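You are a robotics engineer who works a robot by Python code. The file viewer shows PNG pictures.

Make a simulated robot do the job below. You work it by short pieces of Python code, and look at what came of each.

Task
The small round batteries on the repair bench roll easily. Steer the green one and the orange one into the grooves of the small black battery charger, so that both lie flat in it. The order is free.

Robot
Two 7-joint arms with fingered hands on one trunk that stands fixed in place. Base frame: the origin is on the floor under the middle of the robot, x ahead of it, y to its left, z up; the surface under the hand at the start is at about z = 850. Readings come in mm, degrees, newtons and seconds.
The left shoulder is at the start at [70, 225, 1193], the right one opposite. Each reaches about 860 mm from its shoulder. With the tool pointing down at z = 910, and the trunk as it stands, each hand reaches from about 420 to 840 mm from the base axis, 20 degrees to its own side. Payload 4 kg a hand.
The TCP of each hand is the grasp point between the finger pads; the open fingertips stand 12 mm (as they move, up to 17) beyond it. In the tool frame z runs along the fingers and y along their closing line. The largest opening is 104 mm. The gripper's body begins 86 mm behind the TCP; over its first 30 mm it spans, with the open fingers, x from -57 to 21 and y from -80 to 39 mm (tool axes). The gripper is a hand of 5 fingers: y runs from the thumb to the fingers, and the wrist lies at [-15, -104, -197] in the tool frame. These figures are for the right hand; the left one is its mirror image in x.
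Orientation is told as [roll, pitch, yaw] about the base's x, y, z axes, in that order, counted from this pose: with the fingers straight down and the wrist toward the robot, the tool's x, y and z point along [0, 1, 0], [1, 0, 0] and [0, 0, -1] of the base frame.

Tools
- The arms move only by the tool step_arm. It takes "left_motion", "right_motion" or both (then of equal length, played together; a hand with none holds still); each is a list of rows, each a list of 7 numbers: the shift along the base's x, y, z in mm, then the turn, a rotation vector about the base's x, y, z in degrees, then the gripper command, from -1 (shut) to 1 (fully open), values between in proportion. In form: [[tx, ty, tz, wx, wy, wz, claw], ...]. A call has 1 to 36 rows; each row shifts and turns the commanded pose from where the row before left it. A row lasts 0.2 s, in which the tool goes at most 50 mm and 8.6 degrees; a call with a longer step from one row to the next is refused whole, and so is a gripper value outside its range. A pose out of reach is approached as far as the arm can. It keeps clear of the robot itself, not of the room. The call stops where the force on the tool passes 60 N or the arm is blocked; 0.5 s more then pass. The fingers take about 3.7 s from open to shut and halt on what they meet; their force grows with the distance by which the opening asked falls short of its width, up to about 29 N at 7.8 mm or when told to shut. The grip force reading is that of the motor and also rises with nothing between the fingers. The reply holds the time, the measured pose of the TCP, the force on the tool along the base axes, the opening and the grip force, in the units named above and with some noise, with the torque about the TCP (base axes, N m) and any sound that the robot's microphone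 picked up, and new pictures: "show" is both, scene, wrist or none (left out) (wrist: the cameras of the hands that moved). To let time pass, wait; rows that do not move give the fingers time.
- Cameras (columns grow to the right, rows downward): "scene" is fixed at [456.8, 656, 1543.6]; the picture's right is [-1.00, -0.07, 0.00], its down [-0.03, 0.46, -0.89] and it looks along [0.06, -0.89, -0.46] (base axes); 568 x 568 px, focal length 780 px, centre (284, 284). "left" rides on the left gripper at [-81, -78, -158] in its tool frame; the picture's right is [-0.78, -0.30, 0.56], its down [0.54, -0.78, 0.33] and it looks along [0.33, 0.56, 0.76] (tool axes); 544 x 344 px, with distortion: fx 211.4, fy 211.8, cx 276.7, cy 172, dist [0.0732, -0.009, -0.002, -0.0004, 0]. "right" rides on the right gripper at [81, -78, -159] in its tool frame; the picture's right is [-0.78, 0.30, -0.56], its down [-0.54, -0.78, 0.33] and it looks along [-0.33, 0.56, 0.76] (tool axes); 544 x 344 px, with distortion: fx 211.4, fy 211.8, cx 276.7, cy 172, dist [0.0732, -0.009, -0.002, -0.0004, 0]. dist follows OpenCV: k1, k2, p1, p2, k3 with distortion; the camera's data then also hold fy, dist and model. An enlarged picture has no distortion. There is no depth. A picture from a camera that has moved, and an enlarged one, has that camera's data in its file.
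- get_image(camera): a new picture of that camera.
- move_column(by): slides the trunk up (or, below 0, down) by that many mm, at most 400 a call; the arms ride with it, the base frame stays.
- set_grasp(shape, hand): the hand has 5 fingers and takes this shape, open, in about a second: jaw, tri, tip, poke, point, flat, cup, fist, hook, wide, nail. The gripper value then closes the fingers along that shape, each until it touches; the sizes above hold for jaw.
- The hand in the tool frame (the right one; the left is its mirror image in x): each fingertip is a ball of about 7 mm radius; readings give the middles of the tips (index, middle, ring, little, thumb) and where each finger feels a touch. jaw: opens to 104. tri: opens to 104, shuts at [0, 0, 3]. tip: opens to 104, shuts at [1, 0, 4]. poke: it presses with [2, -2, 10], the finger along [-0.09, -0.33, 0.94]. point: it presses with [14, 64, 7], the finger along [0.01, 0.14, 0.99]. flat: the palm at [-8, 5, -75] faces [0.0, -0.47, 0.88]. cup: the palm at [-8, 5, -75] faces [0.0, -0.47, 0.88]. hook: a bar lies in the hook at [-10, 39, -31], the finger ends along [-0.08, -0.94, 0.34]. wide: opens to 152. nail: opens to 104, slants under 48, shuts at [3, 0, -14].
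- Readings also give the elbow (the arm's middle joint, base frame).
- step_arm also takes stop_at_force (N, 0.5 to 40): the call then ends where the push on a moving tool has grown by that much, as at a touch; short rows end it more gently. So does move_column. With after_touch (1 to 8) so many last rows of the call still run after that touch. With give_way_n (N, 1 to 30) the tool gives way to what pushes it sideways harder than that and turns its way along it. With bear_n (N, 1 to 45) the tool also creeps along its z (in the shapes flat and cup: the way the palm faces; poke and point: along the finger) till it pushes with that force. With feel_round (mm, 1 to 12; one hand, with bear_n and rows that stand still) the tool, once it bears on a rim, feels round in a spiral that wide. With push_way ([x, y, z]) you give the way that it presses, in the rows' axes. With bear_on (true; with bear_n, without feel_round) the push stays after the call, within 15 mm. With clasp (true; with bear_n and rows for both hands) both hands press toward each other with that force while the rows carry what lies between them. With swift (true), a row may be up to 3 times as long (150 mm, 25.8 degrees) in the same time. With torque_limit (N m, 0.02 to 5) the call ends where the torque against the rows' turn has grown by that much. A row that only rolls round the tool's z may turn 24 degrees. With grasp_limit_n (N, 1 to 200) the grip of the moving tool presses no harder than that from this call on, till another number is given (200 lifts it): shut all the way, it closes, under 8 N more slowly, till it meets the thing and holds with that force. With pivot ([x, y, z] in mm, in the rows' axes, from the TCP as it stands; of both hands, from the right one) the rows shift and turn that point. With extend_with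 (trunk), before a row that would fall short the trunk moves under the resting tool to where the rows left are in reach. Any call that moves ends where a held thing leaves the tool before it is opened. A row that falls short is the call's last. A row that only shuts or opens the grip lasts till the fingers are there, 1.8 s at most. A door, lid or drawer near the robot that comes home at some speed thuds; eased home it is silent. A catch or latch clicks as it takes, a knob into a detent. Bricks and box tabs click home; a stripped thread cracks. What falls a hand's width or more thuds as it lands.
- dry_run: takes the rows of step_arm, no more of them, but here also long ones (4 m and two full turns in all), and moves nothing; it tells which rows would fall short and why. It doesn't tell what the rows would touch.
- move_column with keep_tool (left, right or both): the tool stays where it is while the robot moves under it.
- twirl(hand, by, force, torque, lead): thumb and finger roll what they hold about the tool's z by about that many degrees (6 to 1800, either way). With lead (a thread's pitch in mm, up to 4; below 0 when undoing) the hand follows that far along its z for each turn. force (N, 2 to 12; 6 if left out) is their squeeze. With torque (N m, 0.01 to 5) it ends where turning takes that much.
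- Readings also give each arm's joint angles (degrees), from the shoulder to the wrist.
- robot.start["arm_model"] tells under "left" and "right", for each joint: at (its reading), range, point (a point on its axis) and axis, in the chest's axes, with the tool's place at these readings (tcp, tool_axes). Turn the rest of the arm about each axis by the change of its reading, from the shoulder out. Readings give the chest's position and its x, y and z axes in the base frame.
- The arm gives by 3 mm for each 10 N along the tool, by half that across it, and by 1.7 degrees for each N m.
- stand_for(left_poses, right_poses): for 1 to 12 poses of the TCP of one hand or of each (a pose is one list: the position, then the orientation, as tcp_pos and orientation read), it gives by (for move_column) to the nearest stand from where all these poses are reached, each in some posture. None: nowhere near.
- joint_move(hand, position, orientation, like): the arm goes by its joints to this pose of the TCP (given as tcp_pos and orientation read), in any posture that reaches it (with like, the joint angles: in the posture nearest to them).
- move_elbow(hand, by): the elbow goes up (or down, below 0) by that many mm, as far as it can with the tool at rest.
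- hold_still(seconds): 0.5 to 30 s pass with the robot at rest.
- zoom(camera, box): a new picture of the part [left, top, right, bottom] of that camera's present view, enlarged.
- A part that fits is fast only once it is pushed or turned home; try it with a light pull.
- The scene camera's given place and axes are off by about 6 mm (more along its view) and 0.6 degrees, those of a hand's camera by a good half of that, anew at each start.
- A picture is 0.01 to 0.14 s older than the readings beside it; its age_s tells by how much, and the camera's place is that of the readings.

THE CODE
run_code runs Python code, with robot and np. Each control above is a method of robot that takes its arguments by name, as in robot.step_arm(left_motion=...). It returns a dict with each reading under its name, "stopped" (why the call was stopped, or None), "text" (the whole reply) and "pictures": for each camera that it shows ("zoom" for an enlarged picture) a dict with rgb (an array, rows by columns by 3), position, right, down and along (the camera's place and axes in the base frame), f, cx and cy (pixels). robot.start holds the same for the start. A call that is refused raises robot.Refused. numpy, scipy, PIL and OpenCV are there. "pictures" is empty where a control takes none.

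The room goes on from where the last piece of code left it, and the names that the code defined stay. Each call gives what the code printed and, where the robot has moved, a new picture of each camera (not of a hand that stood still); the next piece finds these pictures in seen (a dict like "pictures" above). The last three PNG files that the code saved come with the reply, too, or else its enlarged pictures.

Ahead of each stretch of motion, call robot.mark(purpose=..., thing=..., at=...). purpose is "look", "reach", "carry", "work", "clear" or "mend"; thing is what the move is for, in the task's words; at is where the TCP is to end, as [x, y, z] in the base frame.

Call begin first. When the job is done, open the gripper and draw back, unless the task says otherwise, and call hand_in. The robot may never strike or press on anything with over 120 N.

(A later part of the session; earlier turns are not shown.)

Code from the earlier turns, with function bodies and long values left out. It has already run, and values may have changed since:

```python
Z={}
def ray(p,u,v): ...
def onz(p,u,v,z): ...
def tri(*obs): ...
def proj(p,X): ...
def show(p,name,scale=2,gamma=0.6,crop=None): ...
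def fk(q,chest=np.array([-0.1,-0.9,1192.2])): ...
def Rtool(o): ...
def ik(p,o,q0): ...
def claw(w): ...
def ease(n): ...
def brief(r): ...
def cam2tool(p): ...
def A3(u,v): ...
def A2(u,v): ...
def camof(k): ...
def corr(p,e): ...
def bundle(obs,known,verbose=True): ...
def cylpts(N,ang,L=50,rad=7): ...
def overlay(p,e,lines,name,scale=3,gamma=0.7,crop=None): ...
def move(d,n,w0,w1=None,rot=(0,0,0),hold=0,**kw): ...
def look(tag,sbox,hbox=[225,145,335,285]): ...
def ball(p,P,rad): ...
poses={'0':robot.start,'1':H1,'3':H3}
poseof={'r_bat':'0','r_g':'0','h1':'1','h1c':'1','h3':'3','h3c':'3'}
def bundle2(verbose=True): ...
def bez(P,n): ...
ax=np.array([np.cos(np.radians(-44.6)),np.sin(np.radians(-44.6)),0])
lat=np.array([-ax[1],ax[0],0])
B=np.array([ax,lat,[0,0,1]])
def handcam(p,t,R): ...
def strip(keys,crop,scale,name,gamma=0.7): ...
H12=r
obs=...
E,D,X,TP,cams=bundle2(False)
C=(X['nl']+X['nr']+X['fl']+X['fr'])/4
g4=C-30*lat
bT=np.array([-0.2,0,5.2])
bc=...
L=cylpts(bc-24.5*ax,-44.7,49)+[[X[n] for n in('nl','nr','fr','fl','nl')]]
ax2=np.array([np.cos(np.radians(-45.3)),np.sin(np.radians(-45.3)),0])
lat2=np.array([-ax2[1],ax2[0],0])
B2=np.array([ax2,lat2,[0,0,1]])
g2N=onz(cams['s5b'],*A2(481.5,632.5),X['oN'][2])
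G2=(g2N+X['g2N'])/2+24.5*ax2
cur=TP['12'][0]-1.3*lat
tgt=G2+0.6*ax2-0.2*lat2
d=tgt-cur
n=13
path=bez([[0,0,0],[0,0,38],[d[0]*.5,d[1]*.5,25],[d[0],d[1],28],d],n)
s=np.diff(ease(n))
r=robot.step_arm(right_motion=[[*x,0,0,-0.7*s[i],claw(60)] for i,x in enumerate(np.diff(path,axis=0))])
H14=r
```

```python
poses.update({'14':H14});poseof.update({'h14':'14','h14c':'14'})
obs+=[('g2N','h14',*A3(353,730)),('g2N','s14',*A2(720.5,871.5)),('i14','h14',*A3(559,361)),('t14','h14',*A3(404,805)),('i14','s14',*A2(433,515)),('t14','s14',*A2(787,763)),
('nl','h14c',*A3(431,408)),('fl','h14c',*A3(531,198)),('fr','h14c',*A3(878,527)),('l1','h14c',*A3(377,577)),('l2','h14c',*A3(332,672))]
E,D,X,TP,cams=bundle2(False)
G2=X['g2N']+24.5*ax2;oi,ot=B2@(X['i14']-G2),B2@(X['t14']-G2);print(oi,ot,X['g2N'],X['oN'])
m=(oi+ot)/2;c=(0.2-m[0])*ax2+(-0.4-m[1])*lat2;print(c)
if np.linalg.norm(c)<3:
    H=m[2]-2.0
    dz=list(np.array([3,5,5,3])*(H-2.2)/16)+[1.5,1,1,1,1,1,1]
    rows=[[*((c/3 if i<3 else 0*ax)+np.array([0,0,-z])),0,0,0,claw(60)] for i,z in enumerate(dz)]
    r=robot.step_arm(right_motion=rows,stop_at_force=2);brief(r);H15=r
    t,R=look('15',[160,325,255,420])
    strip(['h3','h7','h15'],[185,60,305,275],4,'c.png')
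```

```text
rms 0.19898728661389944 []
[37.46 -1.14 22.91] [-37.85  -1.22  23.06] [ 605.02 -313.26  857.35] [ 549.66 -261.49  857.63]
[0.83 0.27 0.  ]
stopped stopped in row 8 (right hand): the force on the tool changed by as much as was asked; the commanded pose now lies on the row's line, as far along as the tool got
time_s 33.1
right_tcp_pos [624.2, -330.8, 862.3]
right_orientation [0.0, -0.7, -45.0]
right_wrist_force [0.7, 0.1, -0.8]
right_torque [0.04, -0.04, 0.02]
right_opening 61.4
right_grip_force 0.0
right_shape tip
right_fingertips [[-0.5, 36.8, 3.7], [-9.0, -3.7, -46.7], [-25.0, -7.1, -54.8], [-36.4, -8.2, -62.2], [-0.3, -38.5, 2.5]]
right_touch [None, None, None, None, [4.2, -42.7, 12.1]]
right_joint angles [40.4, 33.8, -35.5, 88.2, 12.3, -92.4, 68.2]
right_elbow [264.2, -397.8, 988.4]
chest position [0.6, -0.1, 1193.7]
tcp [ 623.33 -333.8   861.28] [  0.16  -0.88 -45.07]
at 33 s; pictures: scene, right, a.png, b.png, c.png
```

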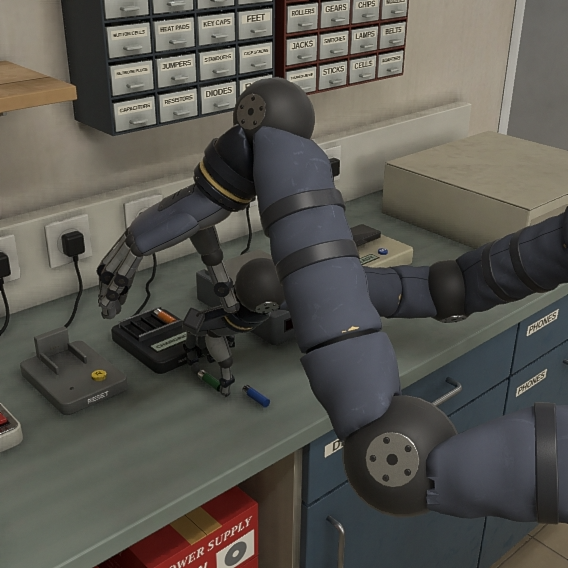

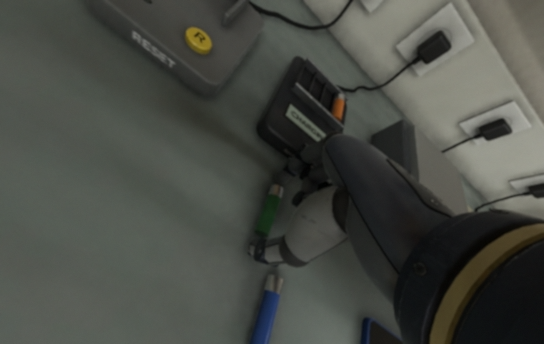

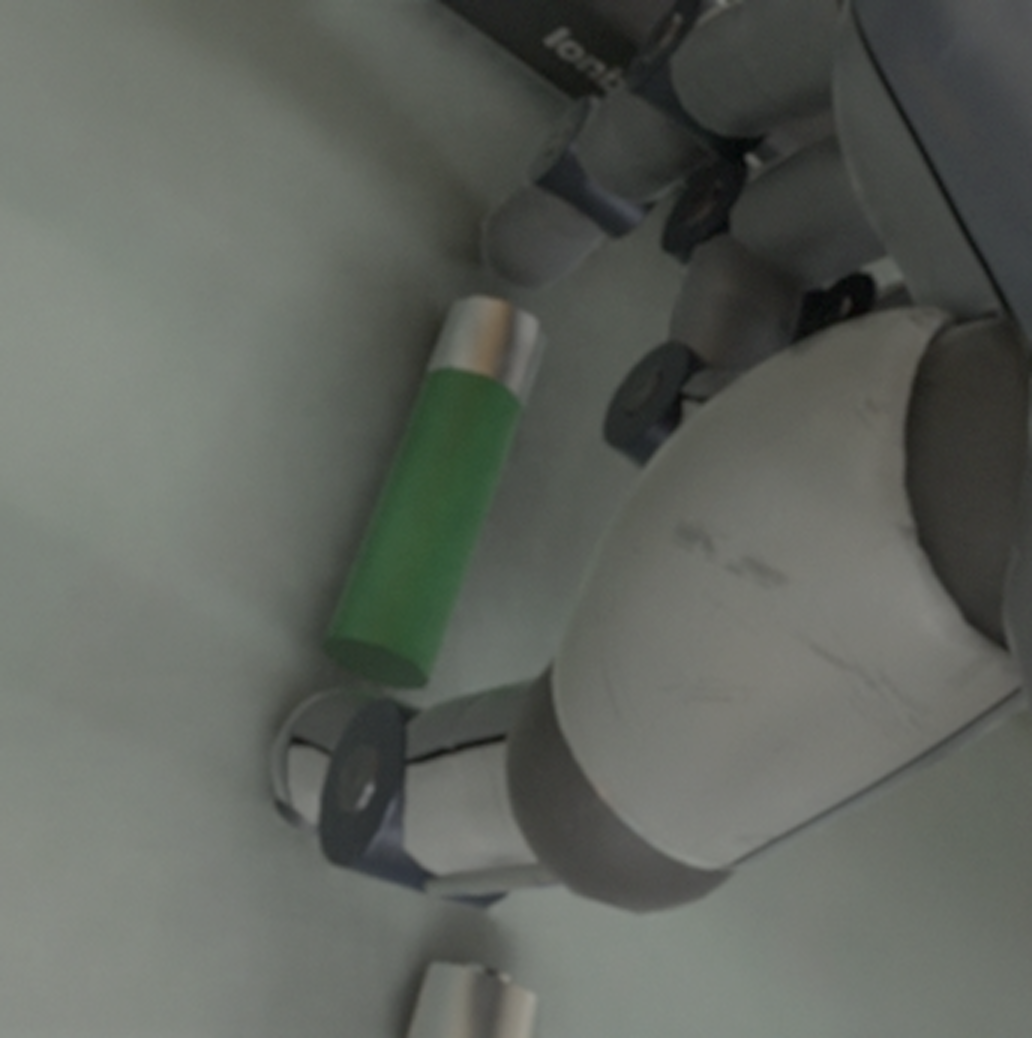

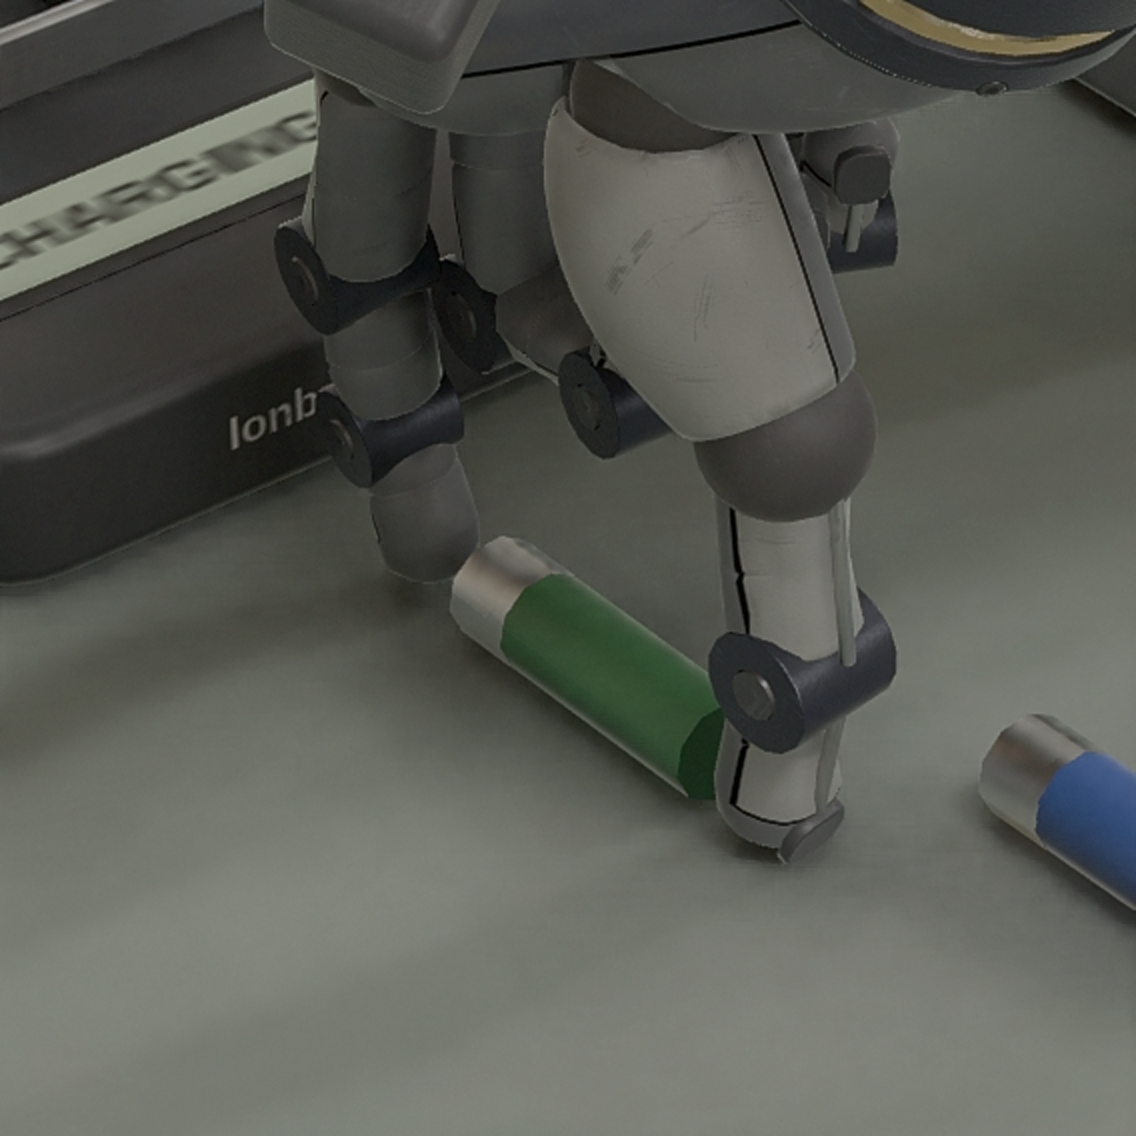

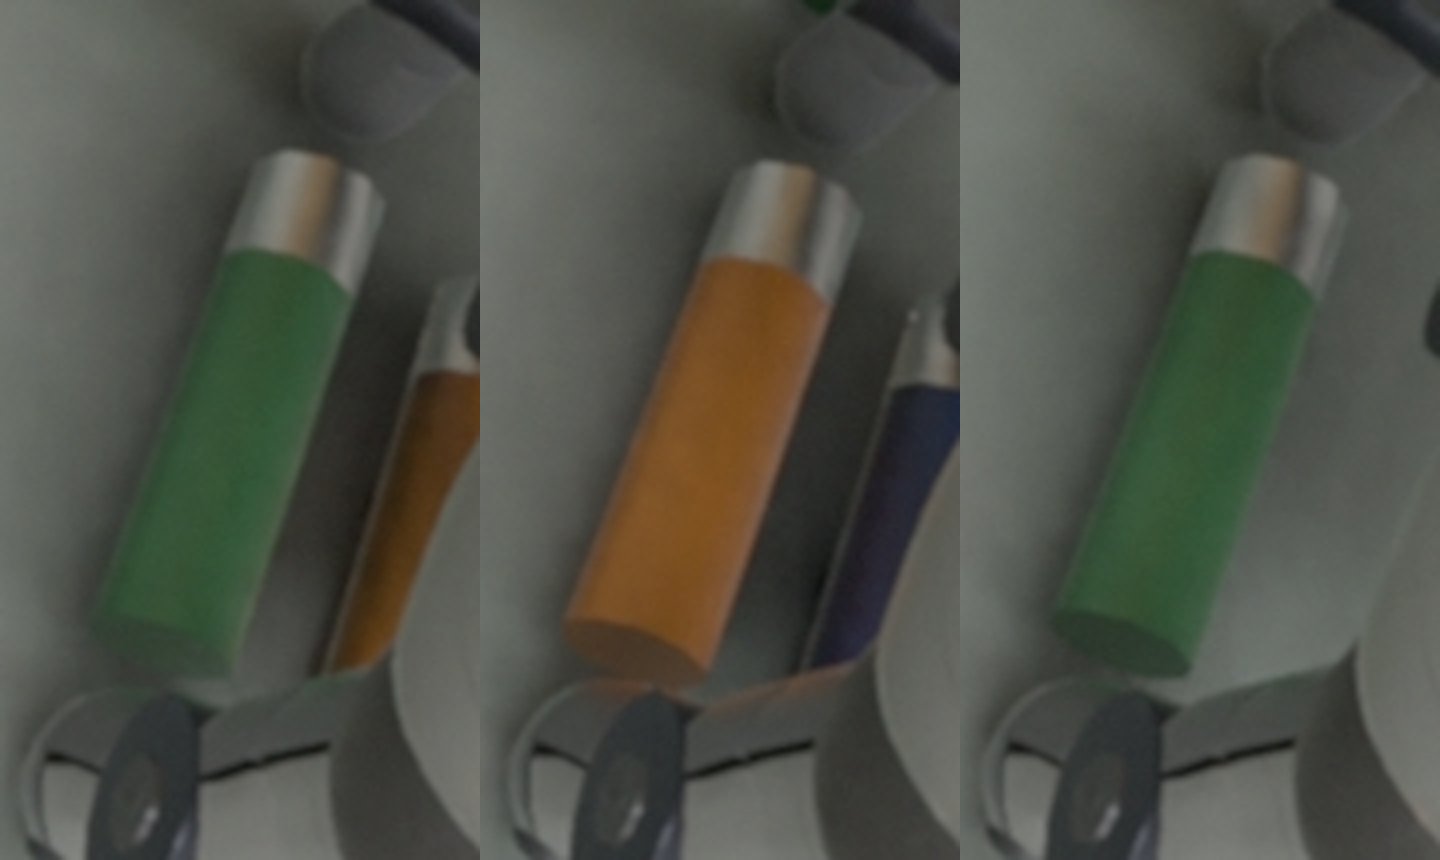

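```python
r=robot.step_arm(right_motion=[[*(-0.9*lat2+0.3*ax2),0,0,0,claw(55)],[0,0,0,0,0,0,-1]],grasp_limit_n=5);brief(r);H16=r
t,R=look('16',[160,325,255,420])
strip(['h4','h8','h16'],[185,60,305,275],4,'a.png');strip(['s8','s16'],[190,210,450,450],3,'b.png')
```

```text
stopped None
time_s 34.5
right_tcp_pos [621.9, -332.9, 863.5]
right_orientation [0.0, -0.8, -45.0]
right_wrist_force [0.9, -0.7, -1.1]
right_torque [0.05, -0.01, 0.01]
right_opening 44.2
right_grip_force 5.0
right_shape tip
right_fingertips [[0.4, 28.2, 4.1], [-9.0, -4.0, -54.2], [-24.9, -7.1, -61.0], [-36.1, -8.2, -66.7], [0.0, -31.5, 3.1]]
right_touch [[0.5, 22.7, 3.6], None, None, None, [0.0, -26.0, 2.5]]
right_joint angles [40.2, 34.1, -35.4, 88.5, 12.4, -92.4, 68.1]
right_elbow [266.1, -399.7, 987.0]
chest position [0.7, -0.2, 1193.7]
tcp [ 622.52 -333.56  860.59] [  0.04  -0.84 -45.02]
at 34 s; pictures: scene, right, a.png, b.png
```

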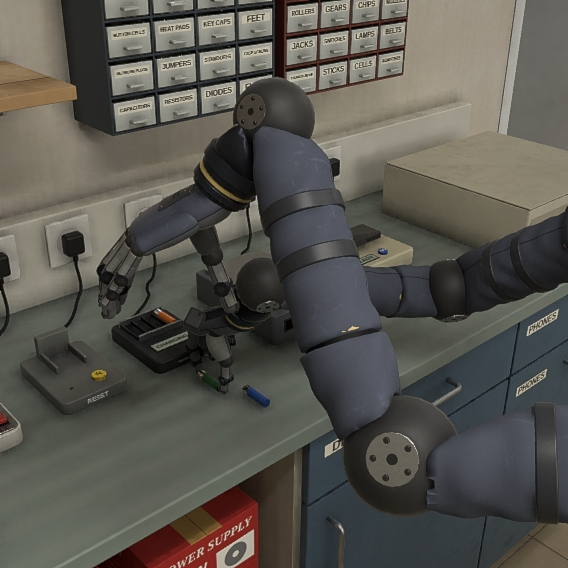

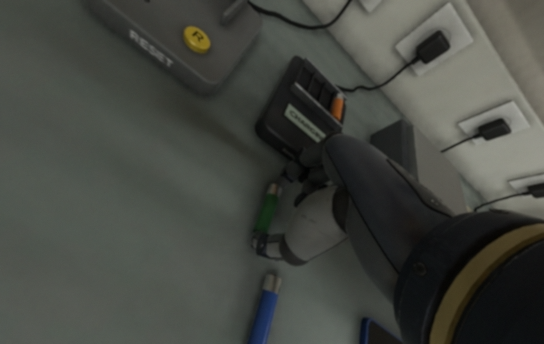

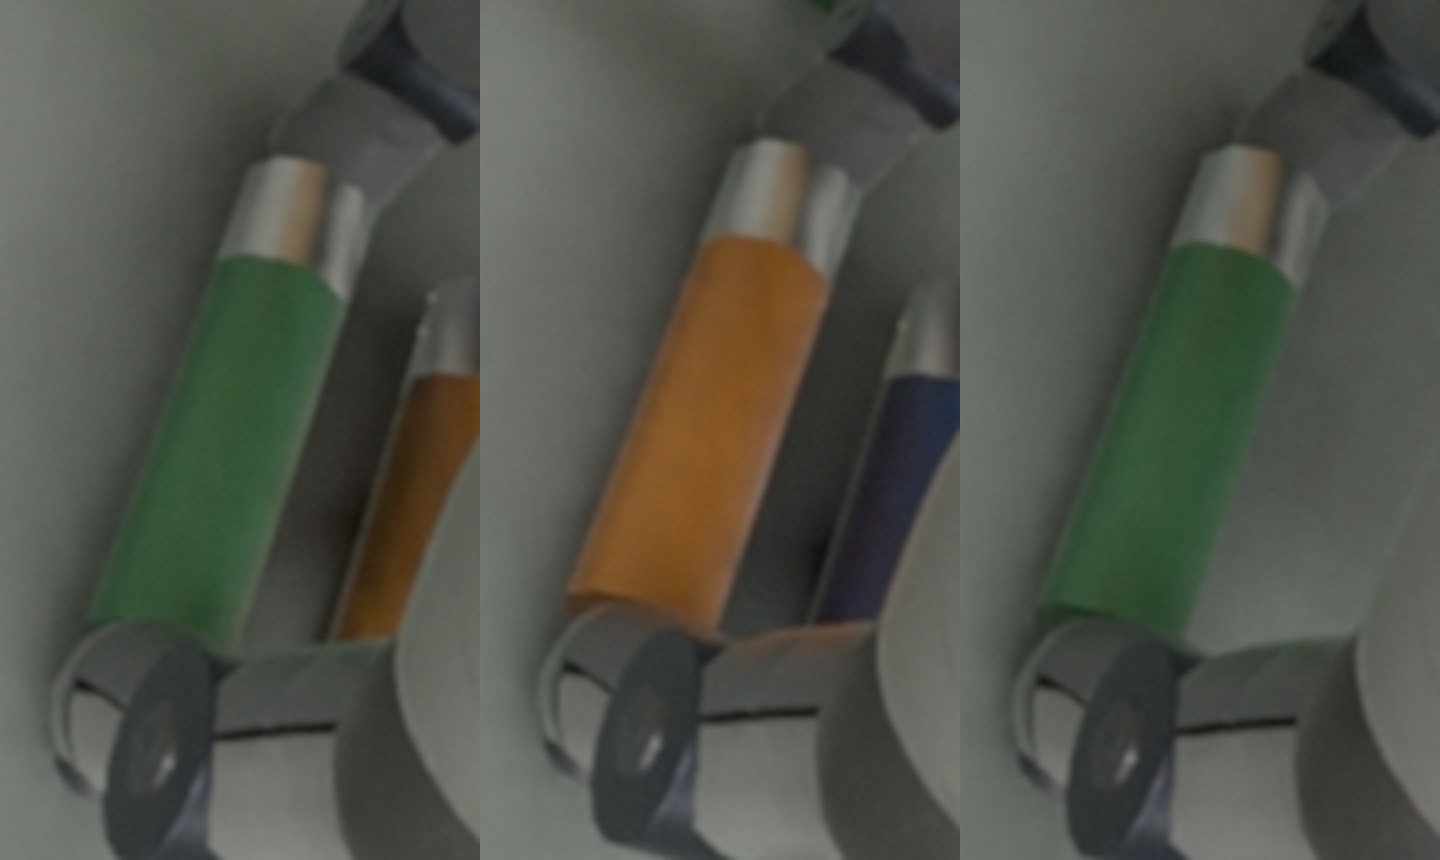

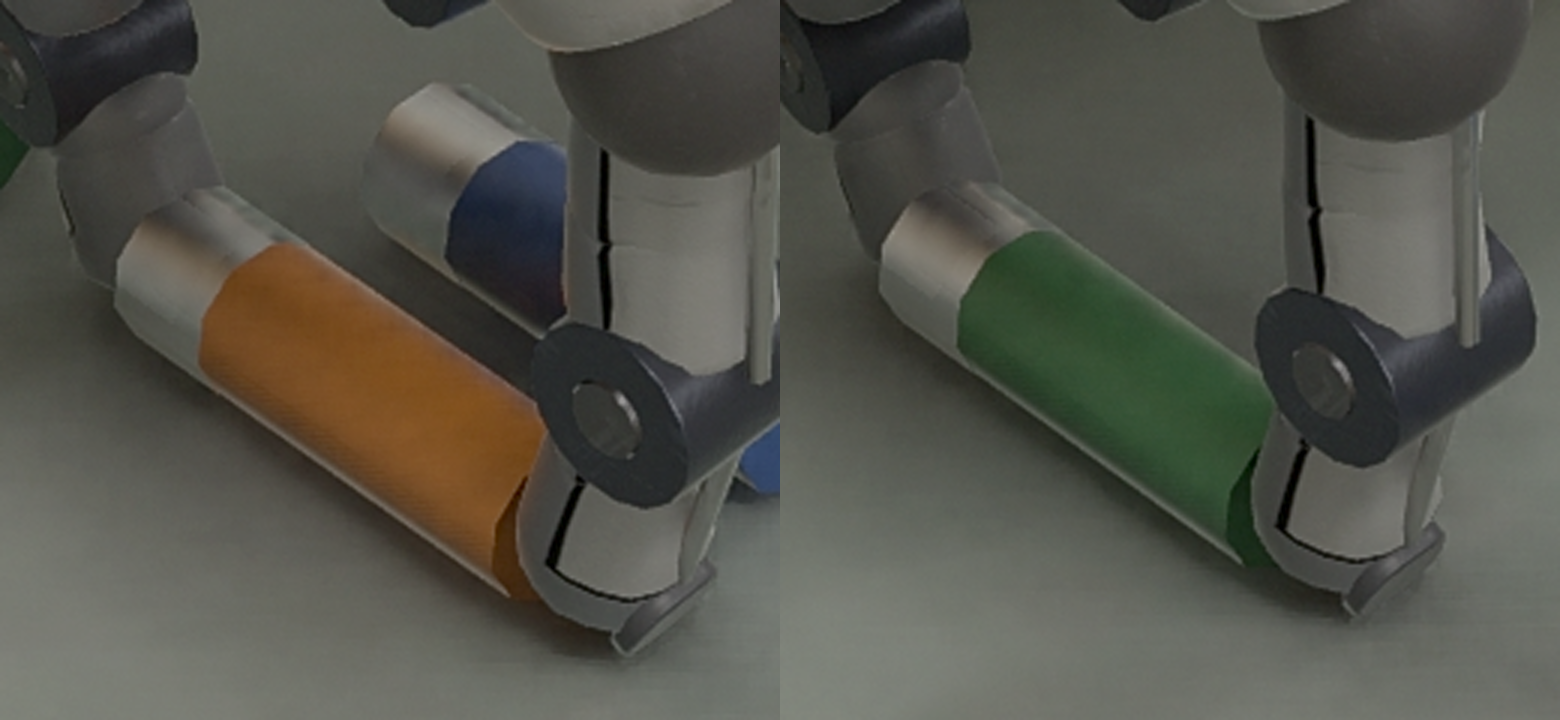

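```python
robot.mark(purpose='carry',thing='green battery',at=[622.5,-332,875])
r=robot.step_arm(right_motion=[[0,0,z,0,0,0,-1] for z in (2,4,4,2)]);brief(r);H17=r
t,R=look('17',[160,325,255,420])
strip(['h9','h16','h17'],[185,60,305,275],4,'a.png');strip(['s16','s17'],[190,190,450,450],3,'b.png')
```

```text
stopped None
time_s 35.6
right_tcp_pos [623.6, -332.5, 875.2]
right_orientation [0.0, -0.8, -45.0]
right_wrist_force [-0.4, -0.1, 0.4]
right_torque [0.0, 0.01, -0.01]
right_opening 44.2
right_grip_force 5.0
right_shape tip
right_fingertips [[0.4, 28.2, 4.1], [-9.4, -3.0, -57.4], [-25.1, -5.0, -64.2], [-37.4, -6.7, -69.5], [0.0, -31.5, 3.1]]
right_touch [[-0.1, 22.8, 3.9], None, None, None, [-0.4, -26.3, 2.5]]
right_joint angles [41.2, 34.1, -35.0, 89.3, 12.8, -93.9, 67.5]
right_elbow [266.8, -399.8, 994.2]
chest position [0.6, -0.2, 1193.7]
tcp [ 622.98 -332.79  872.88] [  0.14  -0.86 -45.16]
at 36 s; pictures: scene, right, a.png, b.png
```

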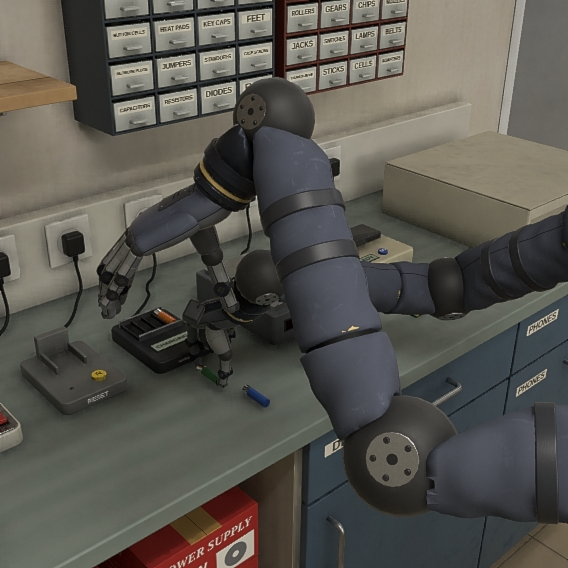

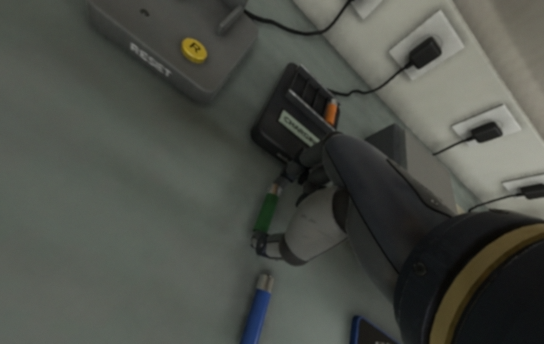

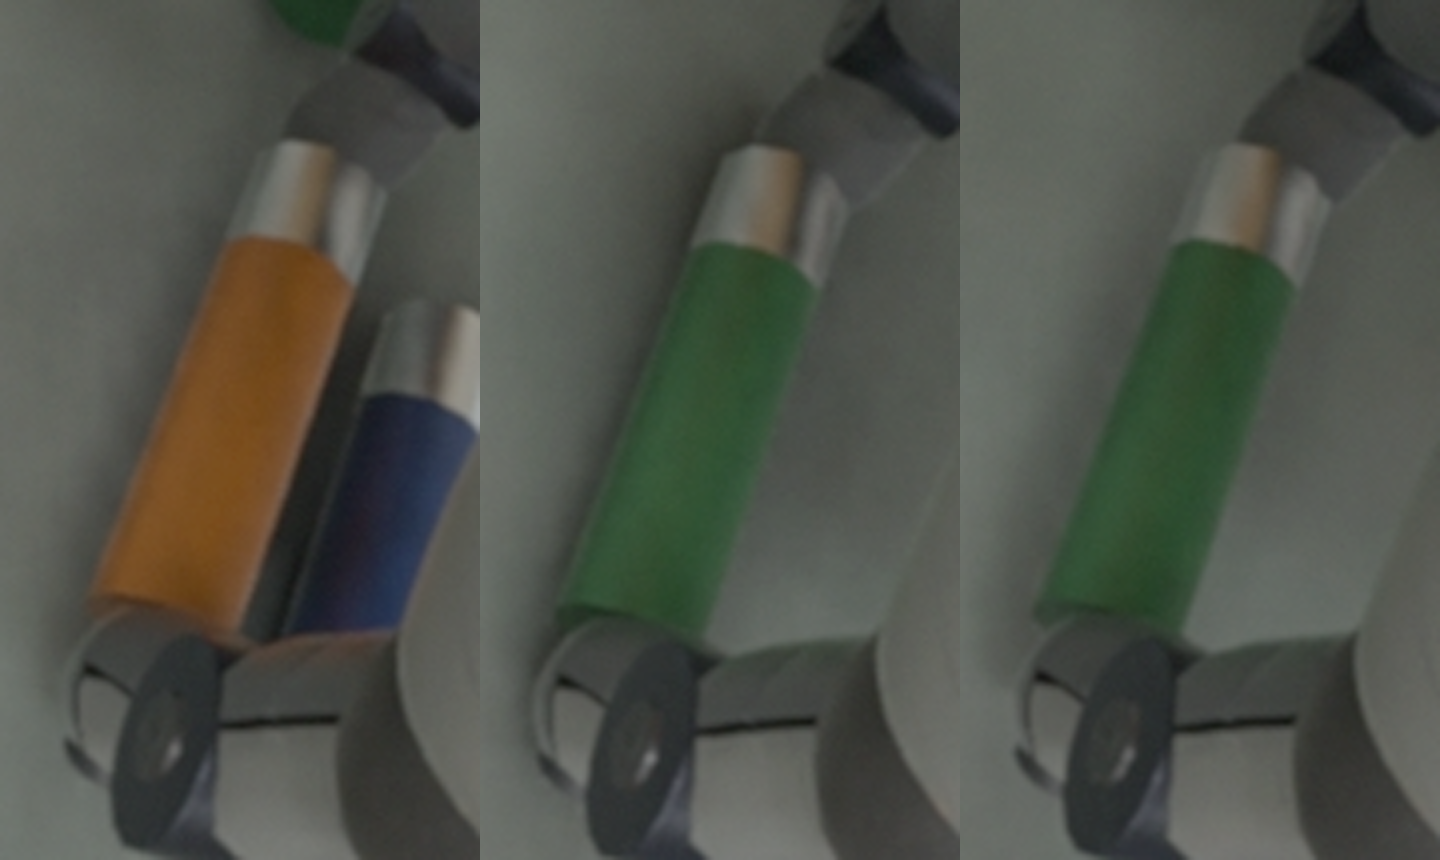

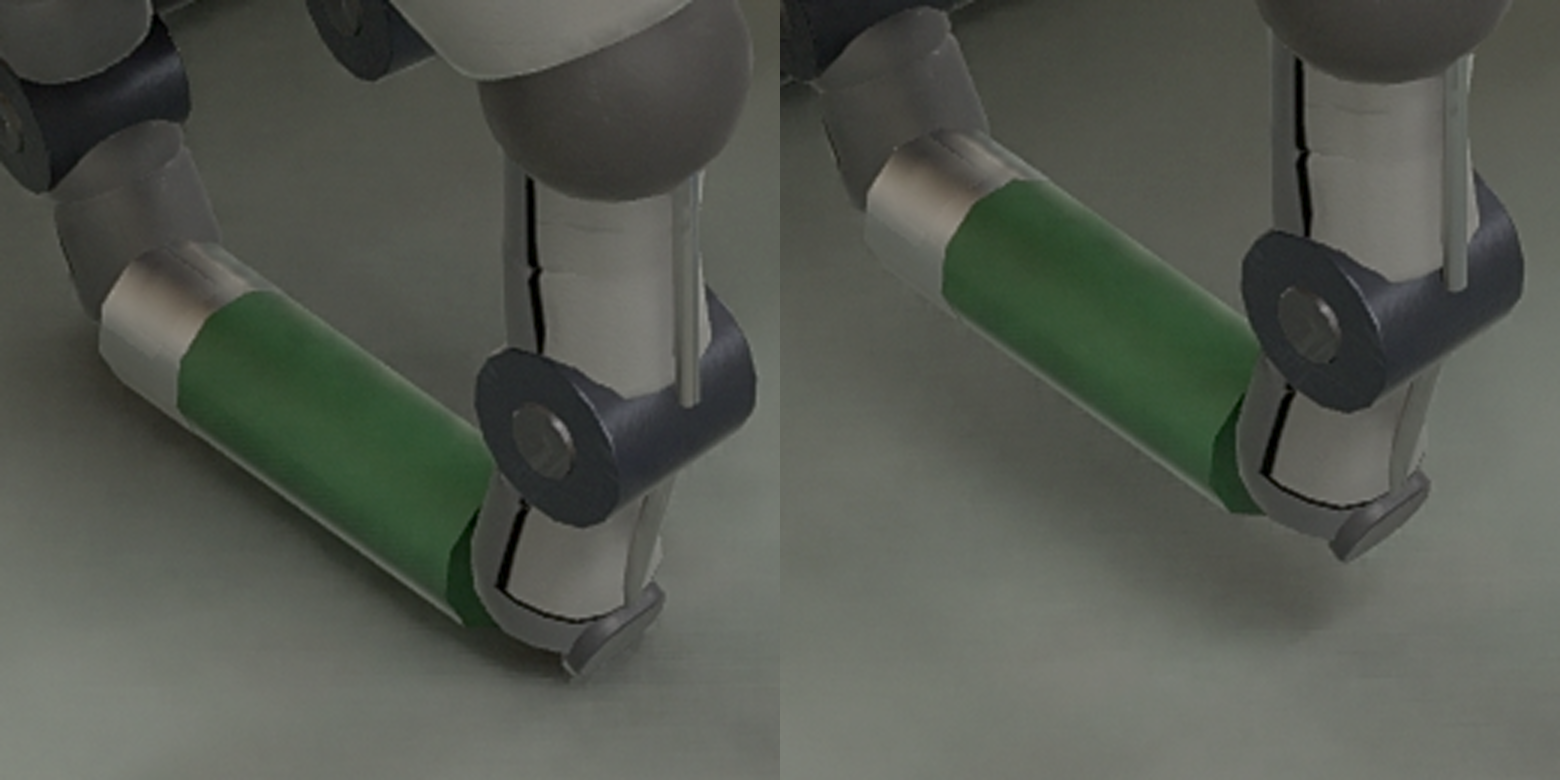

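```python
C=(X['nl']+X['nr']+X['fl']+X['fr'])/4
g3=C-10*lat;d=g3-G2-1.0*ax-0.4*lat;d[2]=31;print(C,d)
n=19;path=bez([[0,0,0],[0,0,48],[d[0]*.15,d[1]*.15,38],[d[0]*.85,d[1]*.85,42],d],n);s=np.diff(ease(n));print((path@B.T)[::2])
robot.mark(purpose='carry',thing='green battery',at=[float(g3[0]),float(g3[1]),897])
r=robot.step_arm(right_motion=[[*x,0,0,0.4*s[i],-1] for i,x in enumerate(np.diff(path,axis=0))]);brief(r);H18=r
t,R=look('18',[110,265,205,360],[205,130,335,280])
Z['h18c']=robot.zoom(camera='right',box=[145,135,305,310])['pictures']['zoom'];show(Z['h18c'],'a.png',3,0.6,[100,0,444,346])
Z['h18b']=robot.zoom(camera='right',box=[225,145,335,285])['pictures']['zoom'];strip(['h11b','h17','h18b'],[185,60,305,275],4,'c.png')
```

```text
[ 740.37 -457.31  885.17] [ 110.11 -133.34   31.  ]
[[  0.     0.     0.  ]
 [  0.14  -0.01   5.32]
 [  3.42  -0.35  20.26]
 [ 21.81  -2.23  34.07]
 [ 50.9   -5.22  38.38]
 [ 82.96  -8.5   39.03]
 [114.15 -11.7   38.17]
 [141.03 -14.45  36.41]
 [160.64 -16.46  33.98]
 [170.79 -17.5   31.49]]
stopped None
time_s 39.6
right_tcp_pos [731.9, -464.4, 904.7]
right_orientation [0.0, -0.5, -44.5]
right_wrist_force [-0.6, -0.3, -0.2]
right_torque [0.0, 0.01, 0.01]
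right_opening 43.9
right_grip_force 5.2
right_shape tip
right_fingertips [[0.4, 28.2, 4.1], [-9.4, -3.0, -57.4], [-25.1, -5.0, -64.2], [-37.4, -6.7, -69.5], [0.0, -31.5, 3.1]]
right_touch [[0.2, 22.6, 4.4], None, None, None, [0.8, -25.6, 3.3]]
right_joint angles [62.3, 29.4, -32.4, 43.9, 16.4, -70.6, 45.4]
right_elbow [338.5, -379.7, 1072.8]
chest position [0.7, -0.3, 1193.7]
tcp [ 731.58 -465.56  904.68] [  0.04  -0.69 -44.64]
at 40 s; pictures: scene, right, b.png, a.png, c.png
```

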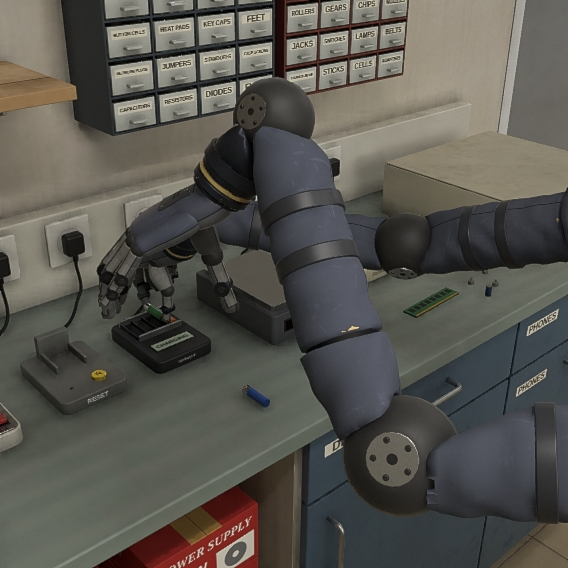

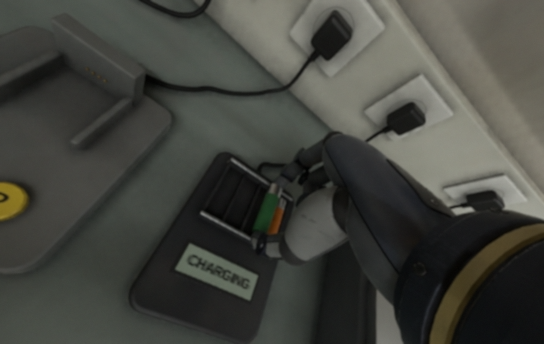

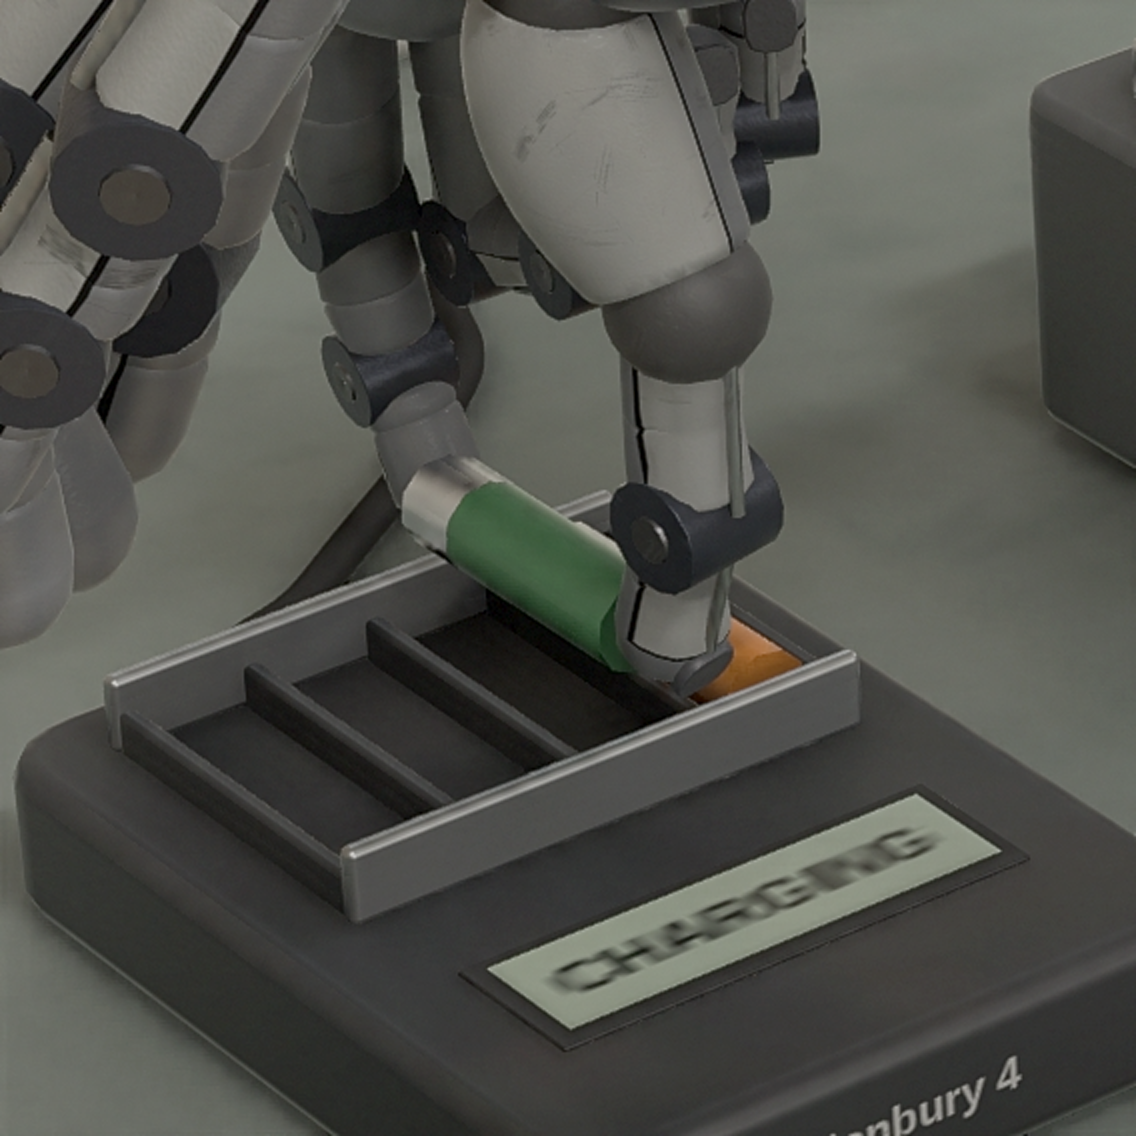

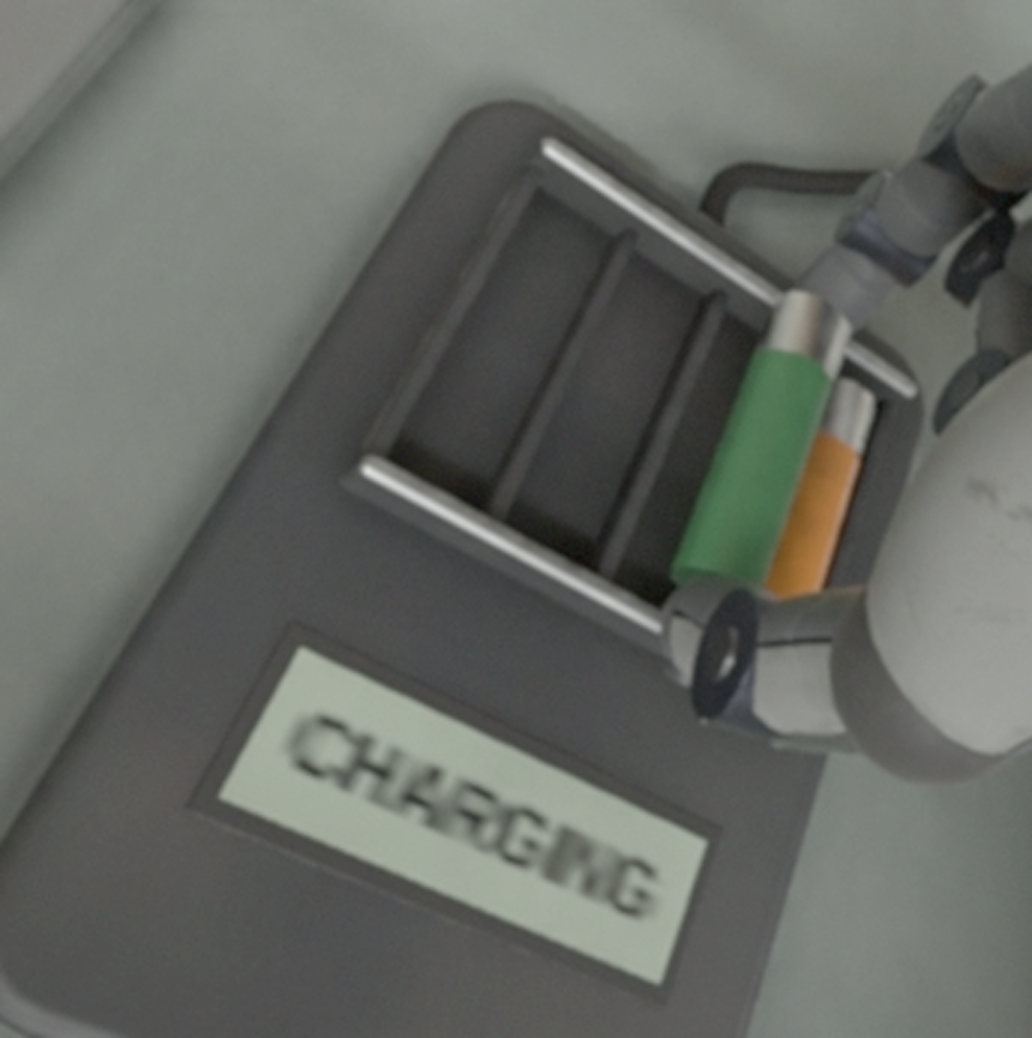

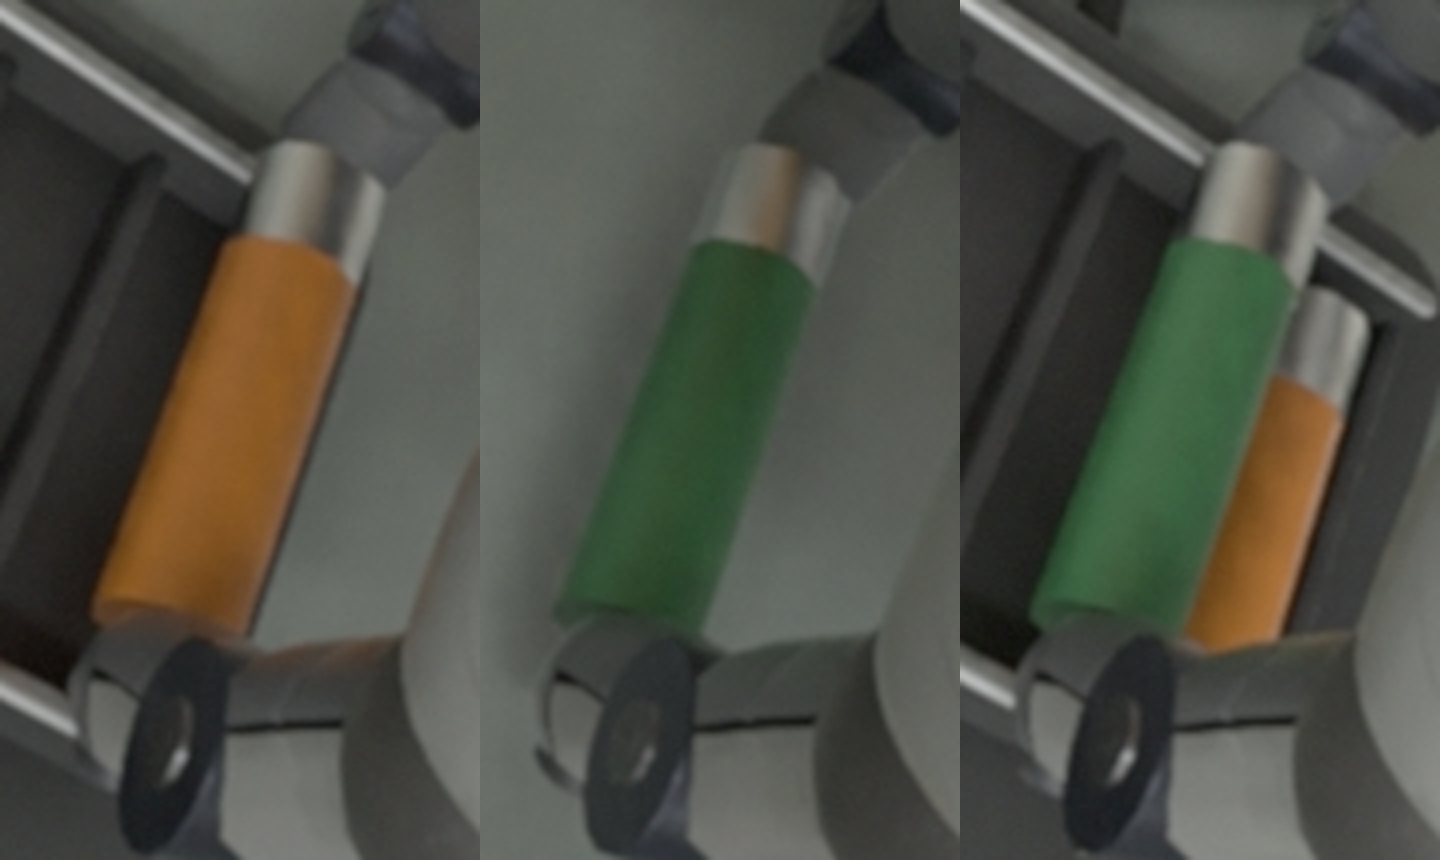

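```python
poses.update({'18':H18});poseof.update({'h18c':'18'})
obs+=[('fl','h18c',*A3(547,146)),('fr','h18c',*A3(912,389)),('nl','h18c',*A3(366,463)),('l1','h18c',*A3(300,645)),('l2','h18c',*A3(216,797)),('l3','h18c',*A3(708,840)),
('r2','h18c',*A3(630,235)),('r3','h18c',*A3(718,294)),('t18','s18',*A2(675,631))]
E,D,X,TP,cams=bundle2(False)
C=(X['nl']+X['nr']+X['fl']+X['fr'])/4;g3=C-10*lat
bT=np.array([1.6,-0.7,5.4]);t,R=TP['18'];bc=t+R@bT;print(B@(bc-g3),B@(X['i18']-g3),B@(X['t18']-g3))
L=cylpts(bc-24.5*ax,-44.6,49)+[[X[n] for n in('nl','nr','fr','fl','nl')]]
overlay(cams['h18c'],np.zeros(6),L,'a.png',5,crop=[210,30,420,250]);overlay(cams['s18'],np.zeros(6),L,'b.png',4,crop=[160,170,440,420])
```

```text
rms 0.1949233325956606 [(('t11', 's11'), array([-0.68,  0.22]))]
[-1.74  0.6  14.  ] [27.15 -0.57 15.56] [-32.55  -1.03  16.02]
at 40 s; pictures: a.png, b.png
```

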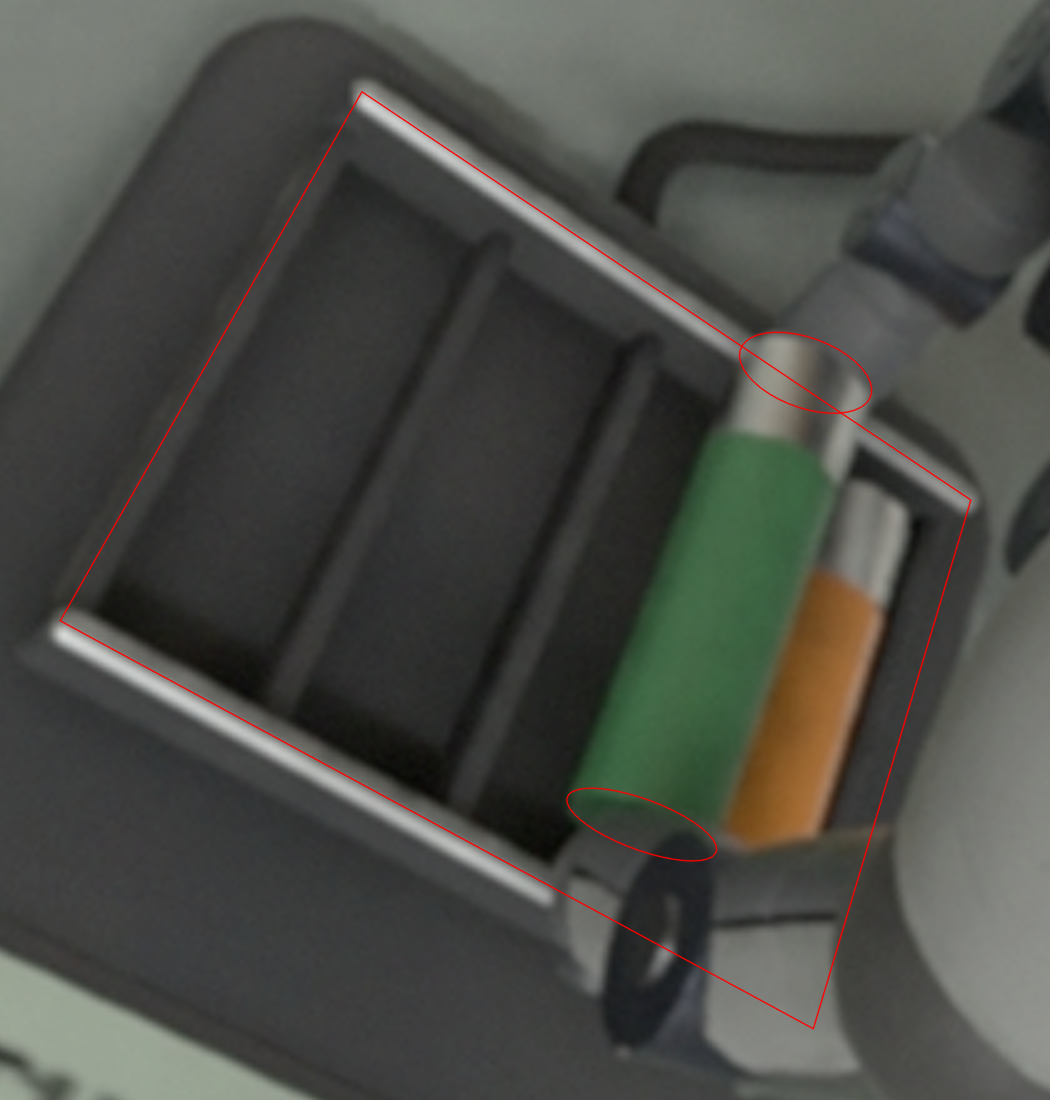

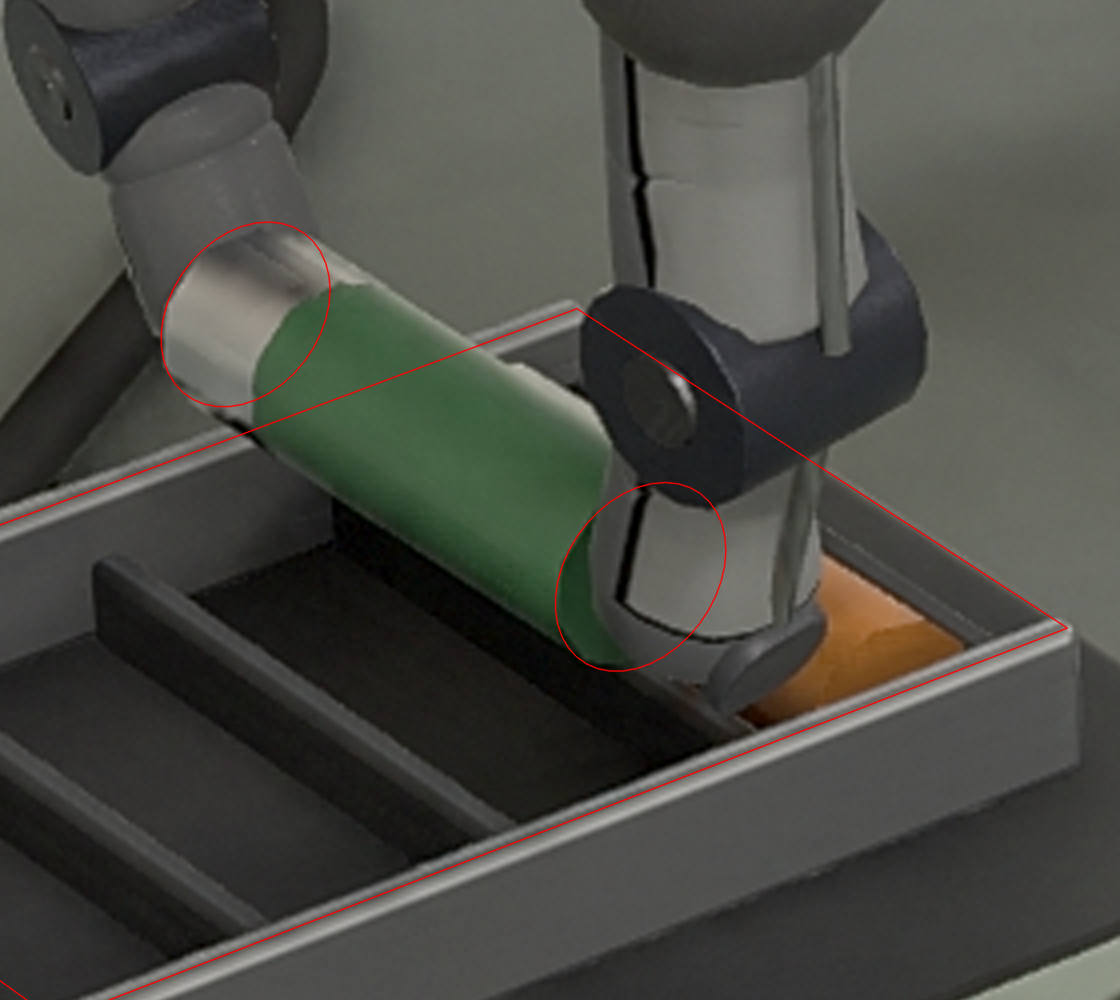

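```python
robot.mark(purpose='carry',thing='green battery',at=[732.3,-465.8,897])
c=1.2*ax-0.8*lat
dz=[1.5,3,2.2,1.2,1,1,1,0.7]
rows=[[*((c/2 if i<2 else 0*ax)+np.array([0,0,-z])),0,0,0,-1] for i,z in enumerate(dz)]
r=robot.step_arm(right_motion=rows,stop_at_force=1.5);brief(r);H19=r
t,R=look('19',[110,265,205,360],[145,135,305,310])
```

```text
stopped stopped in row 5 (right hand): the force on the tool changed by as much as was asked; the commanded pose now lies on the row's line, as far along as the tool got
time_s 41.1
right_tcp_pos [733.6, -467.6, 897.7]
right_orientation [0.0, -0.5, -44.5]
right_wrist_force [0.4, -0.6, 0.2]
right_torque [0.02, 0.02, 0.02]
right_opening 44.0
right_grip_force 4.5
right_shape tip
right_fingertips [[0.4, 28.2, 4.1], [-9.4, -3.0, -57.4], [-25.1, -5.0, -64.2], [-37.4, -6.7, -69.5], [0.4, -31.9, 2.9]]
right_touch [[-0.6, 23.2, 3.9], None, None, None, [0.0, -26.6, 3.6]]
right_joint angles [62.4, 29.0, -32.4, 42.0, 16.3, -69.0, 45.1]
right_elbow [336.0, -372.7, 1067.6]
chest position [0.5, -0.1, 1193.7]
tcp [ 733.13 -469.58  896.2 ] [  0.07  -0.52 -44.54]
at 41 s; pictures: scene, right, a.png, b.png
```

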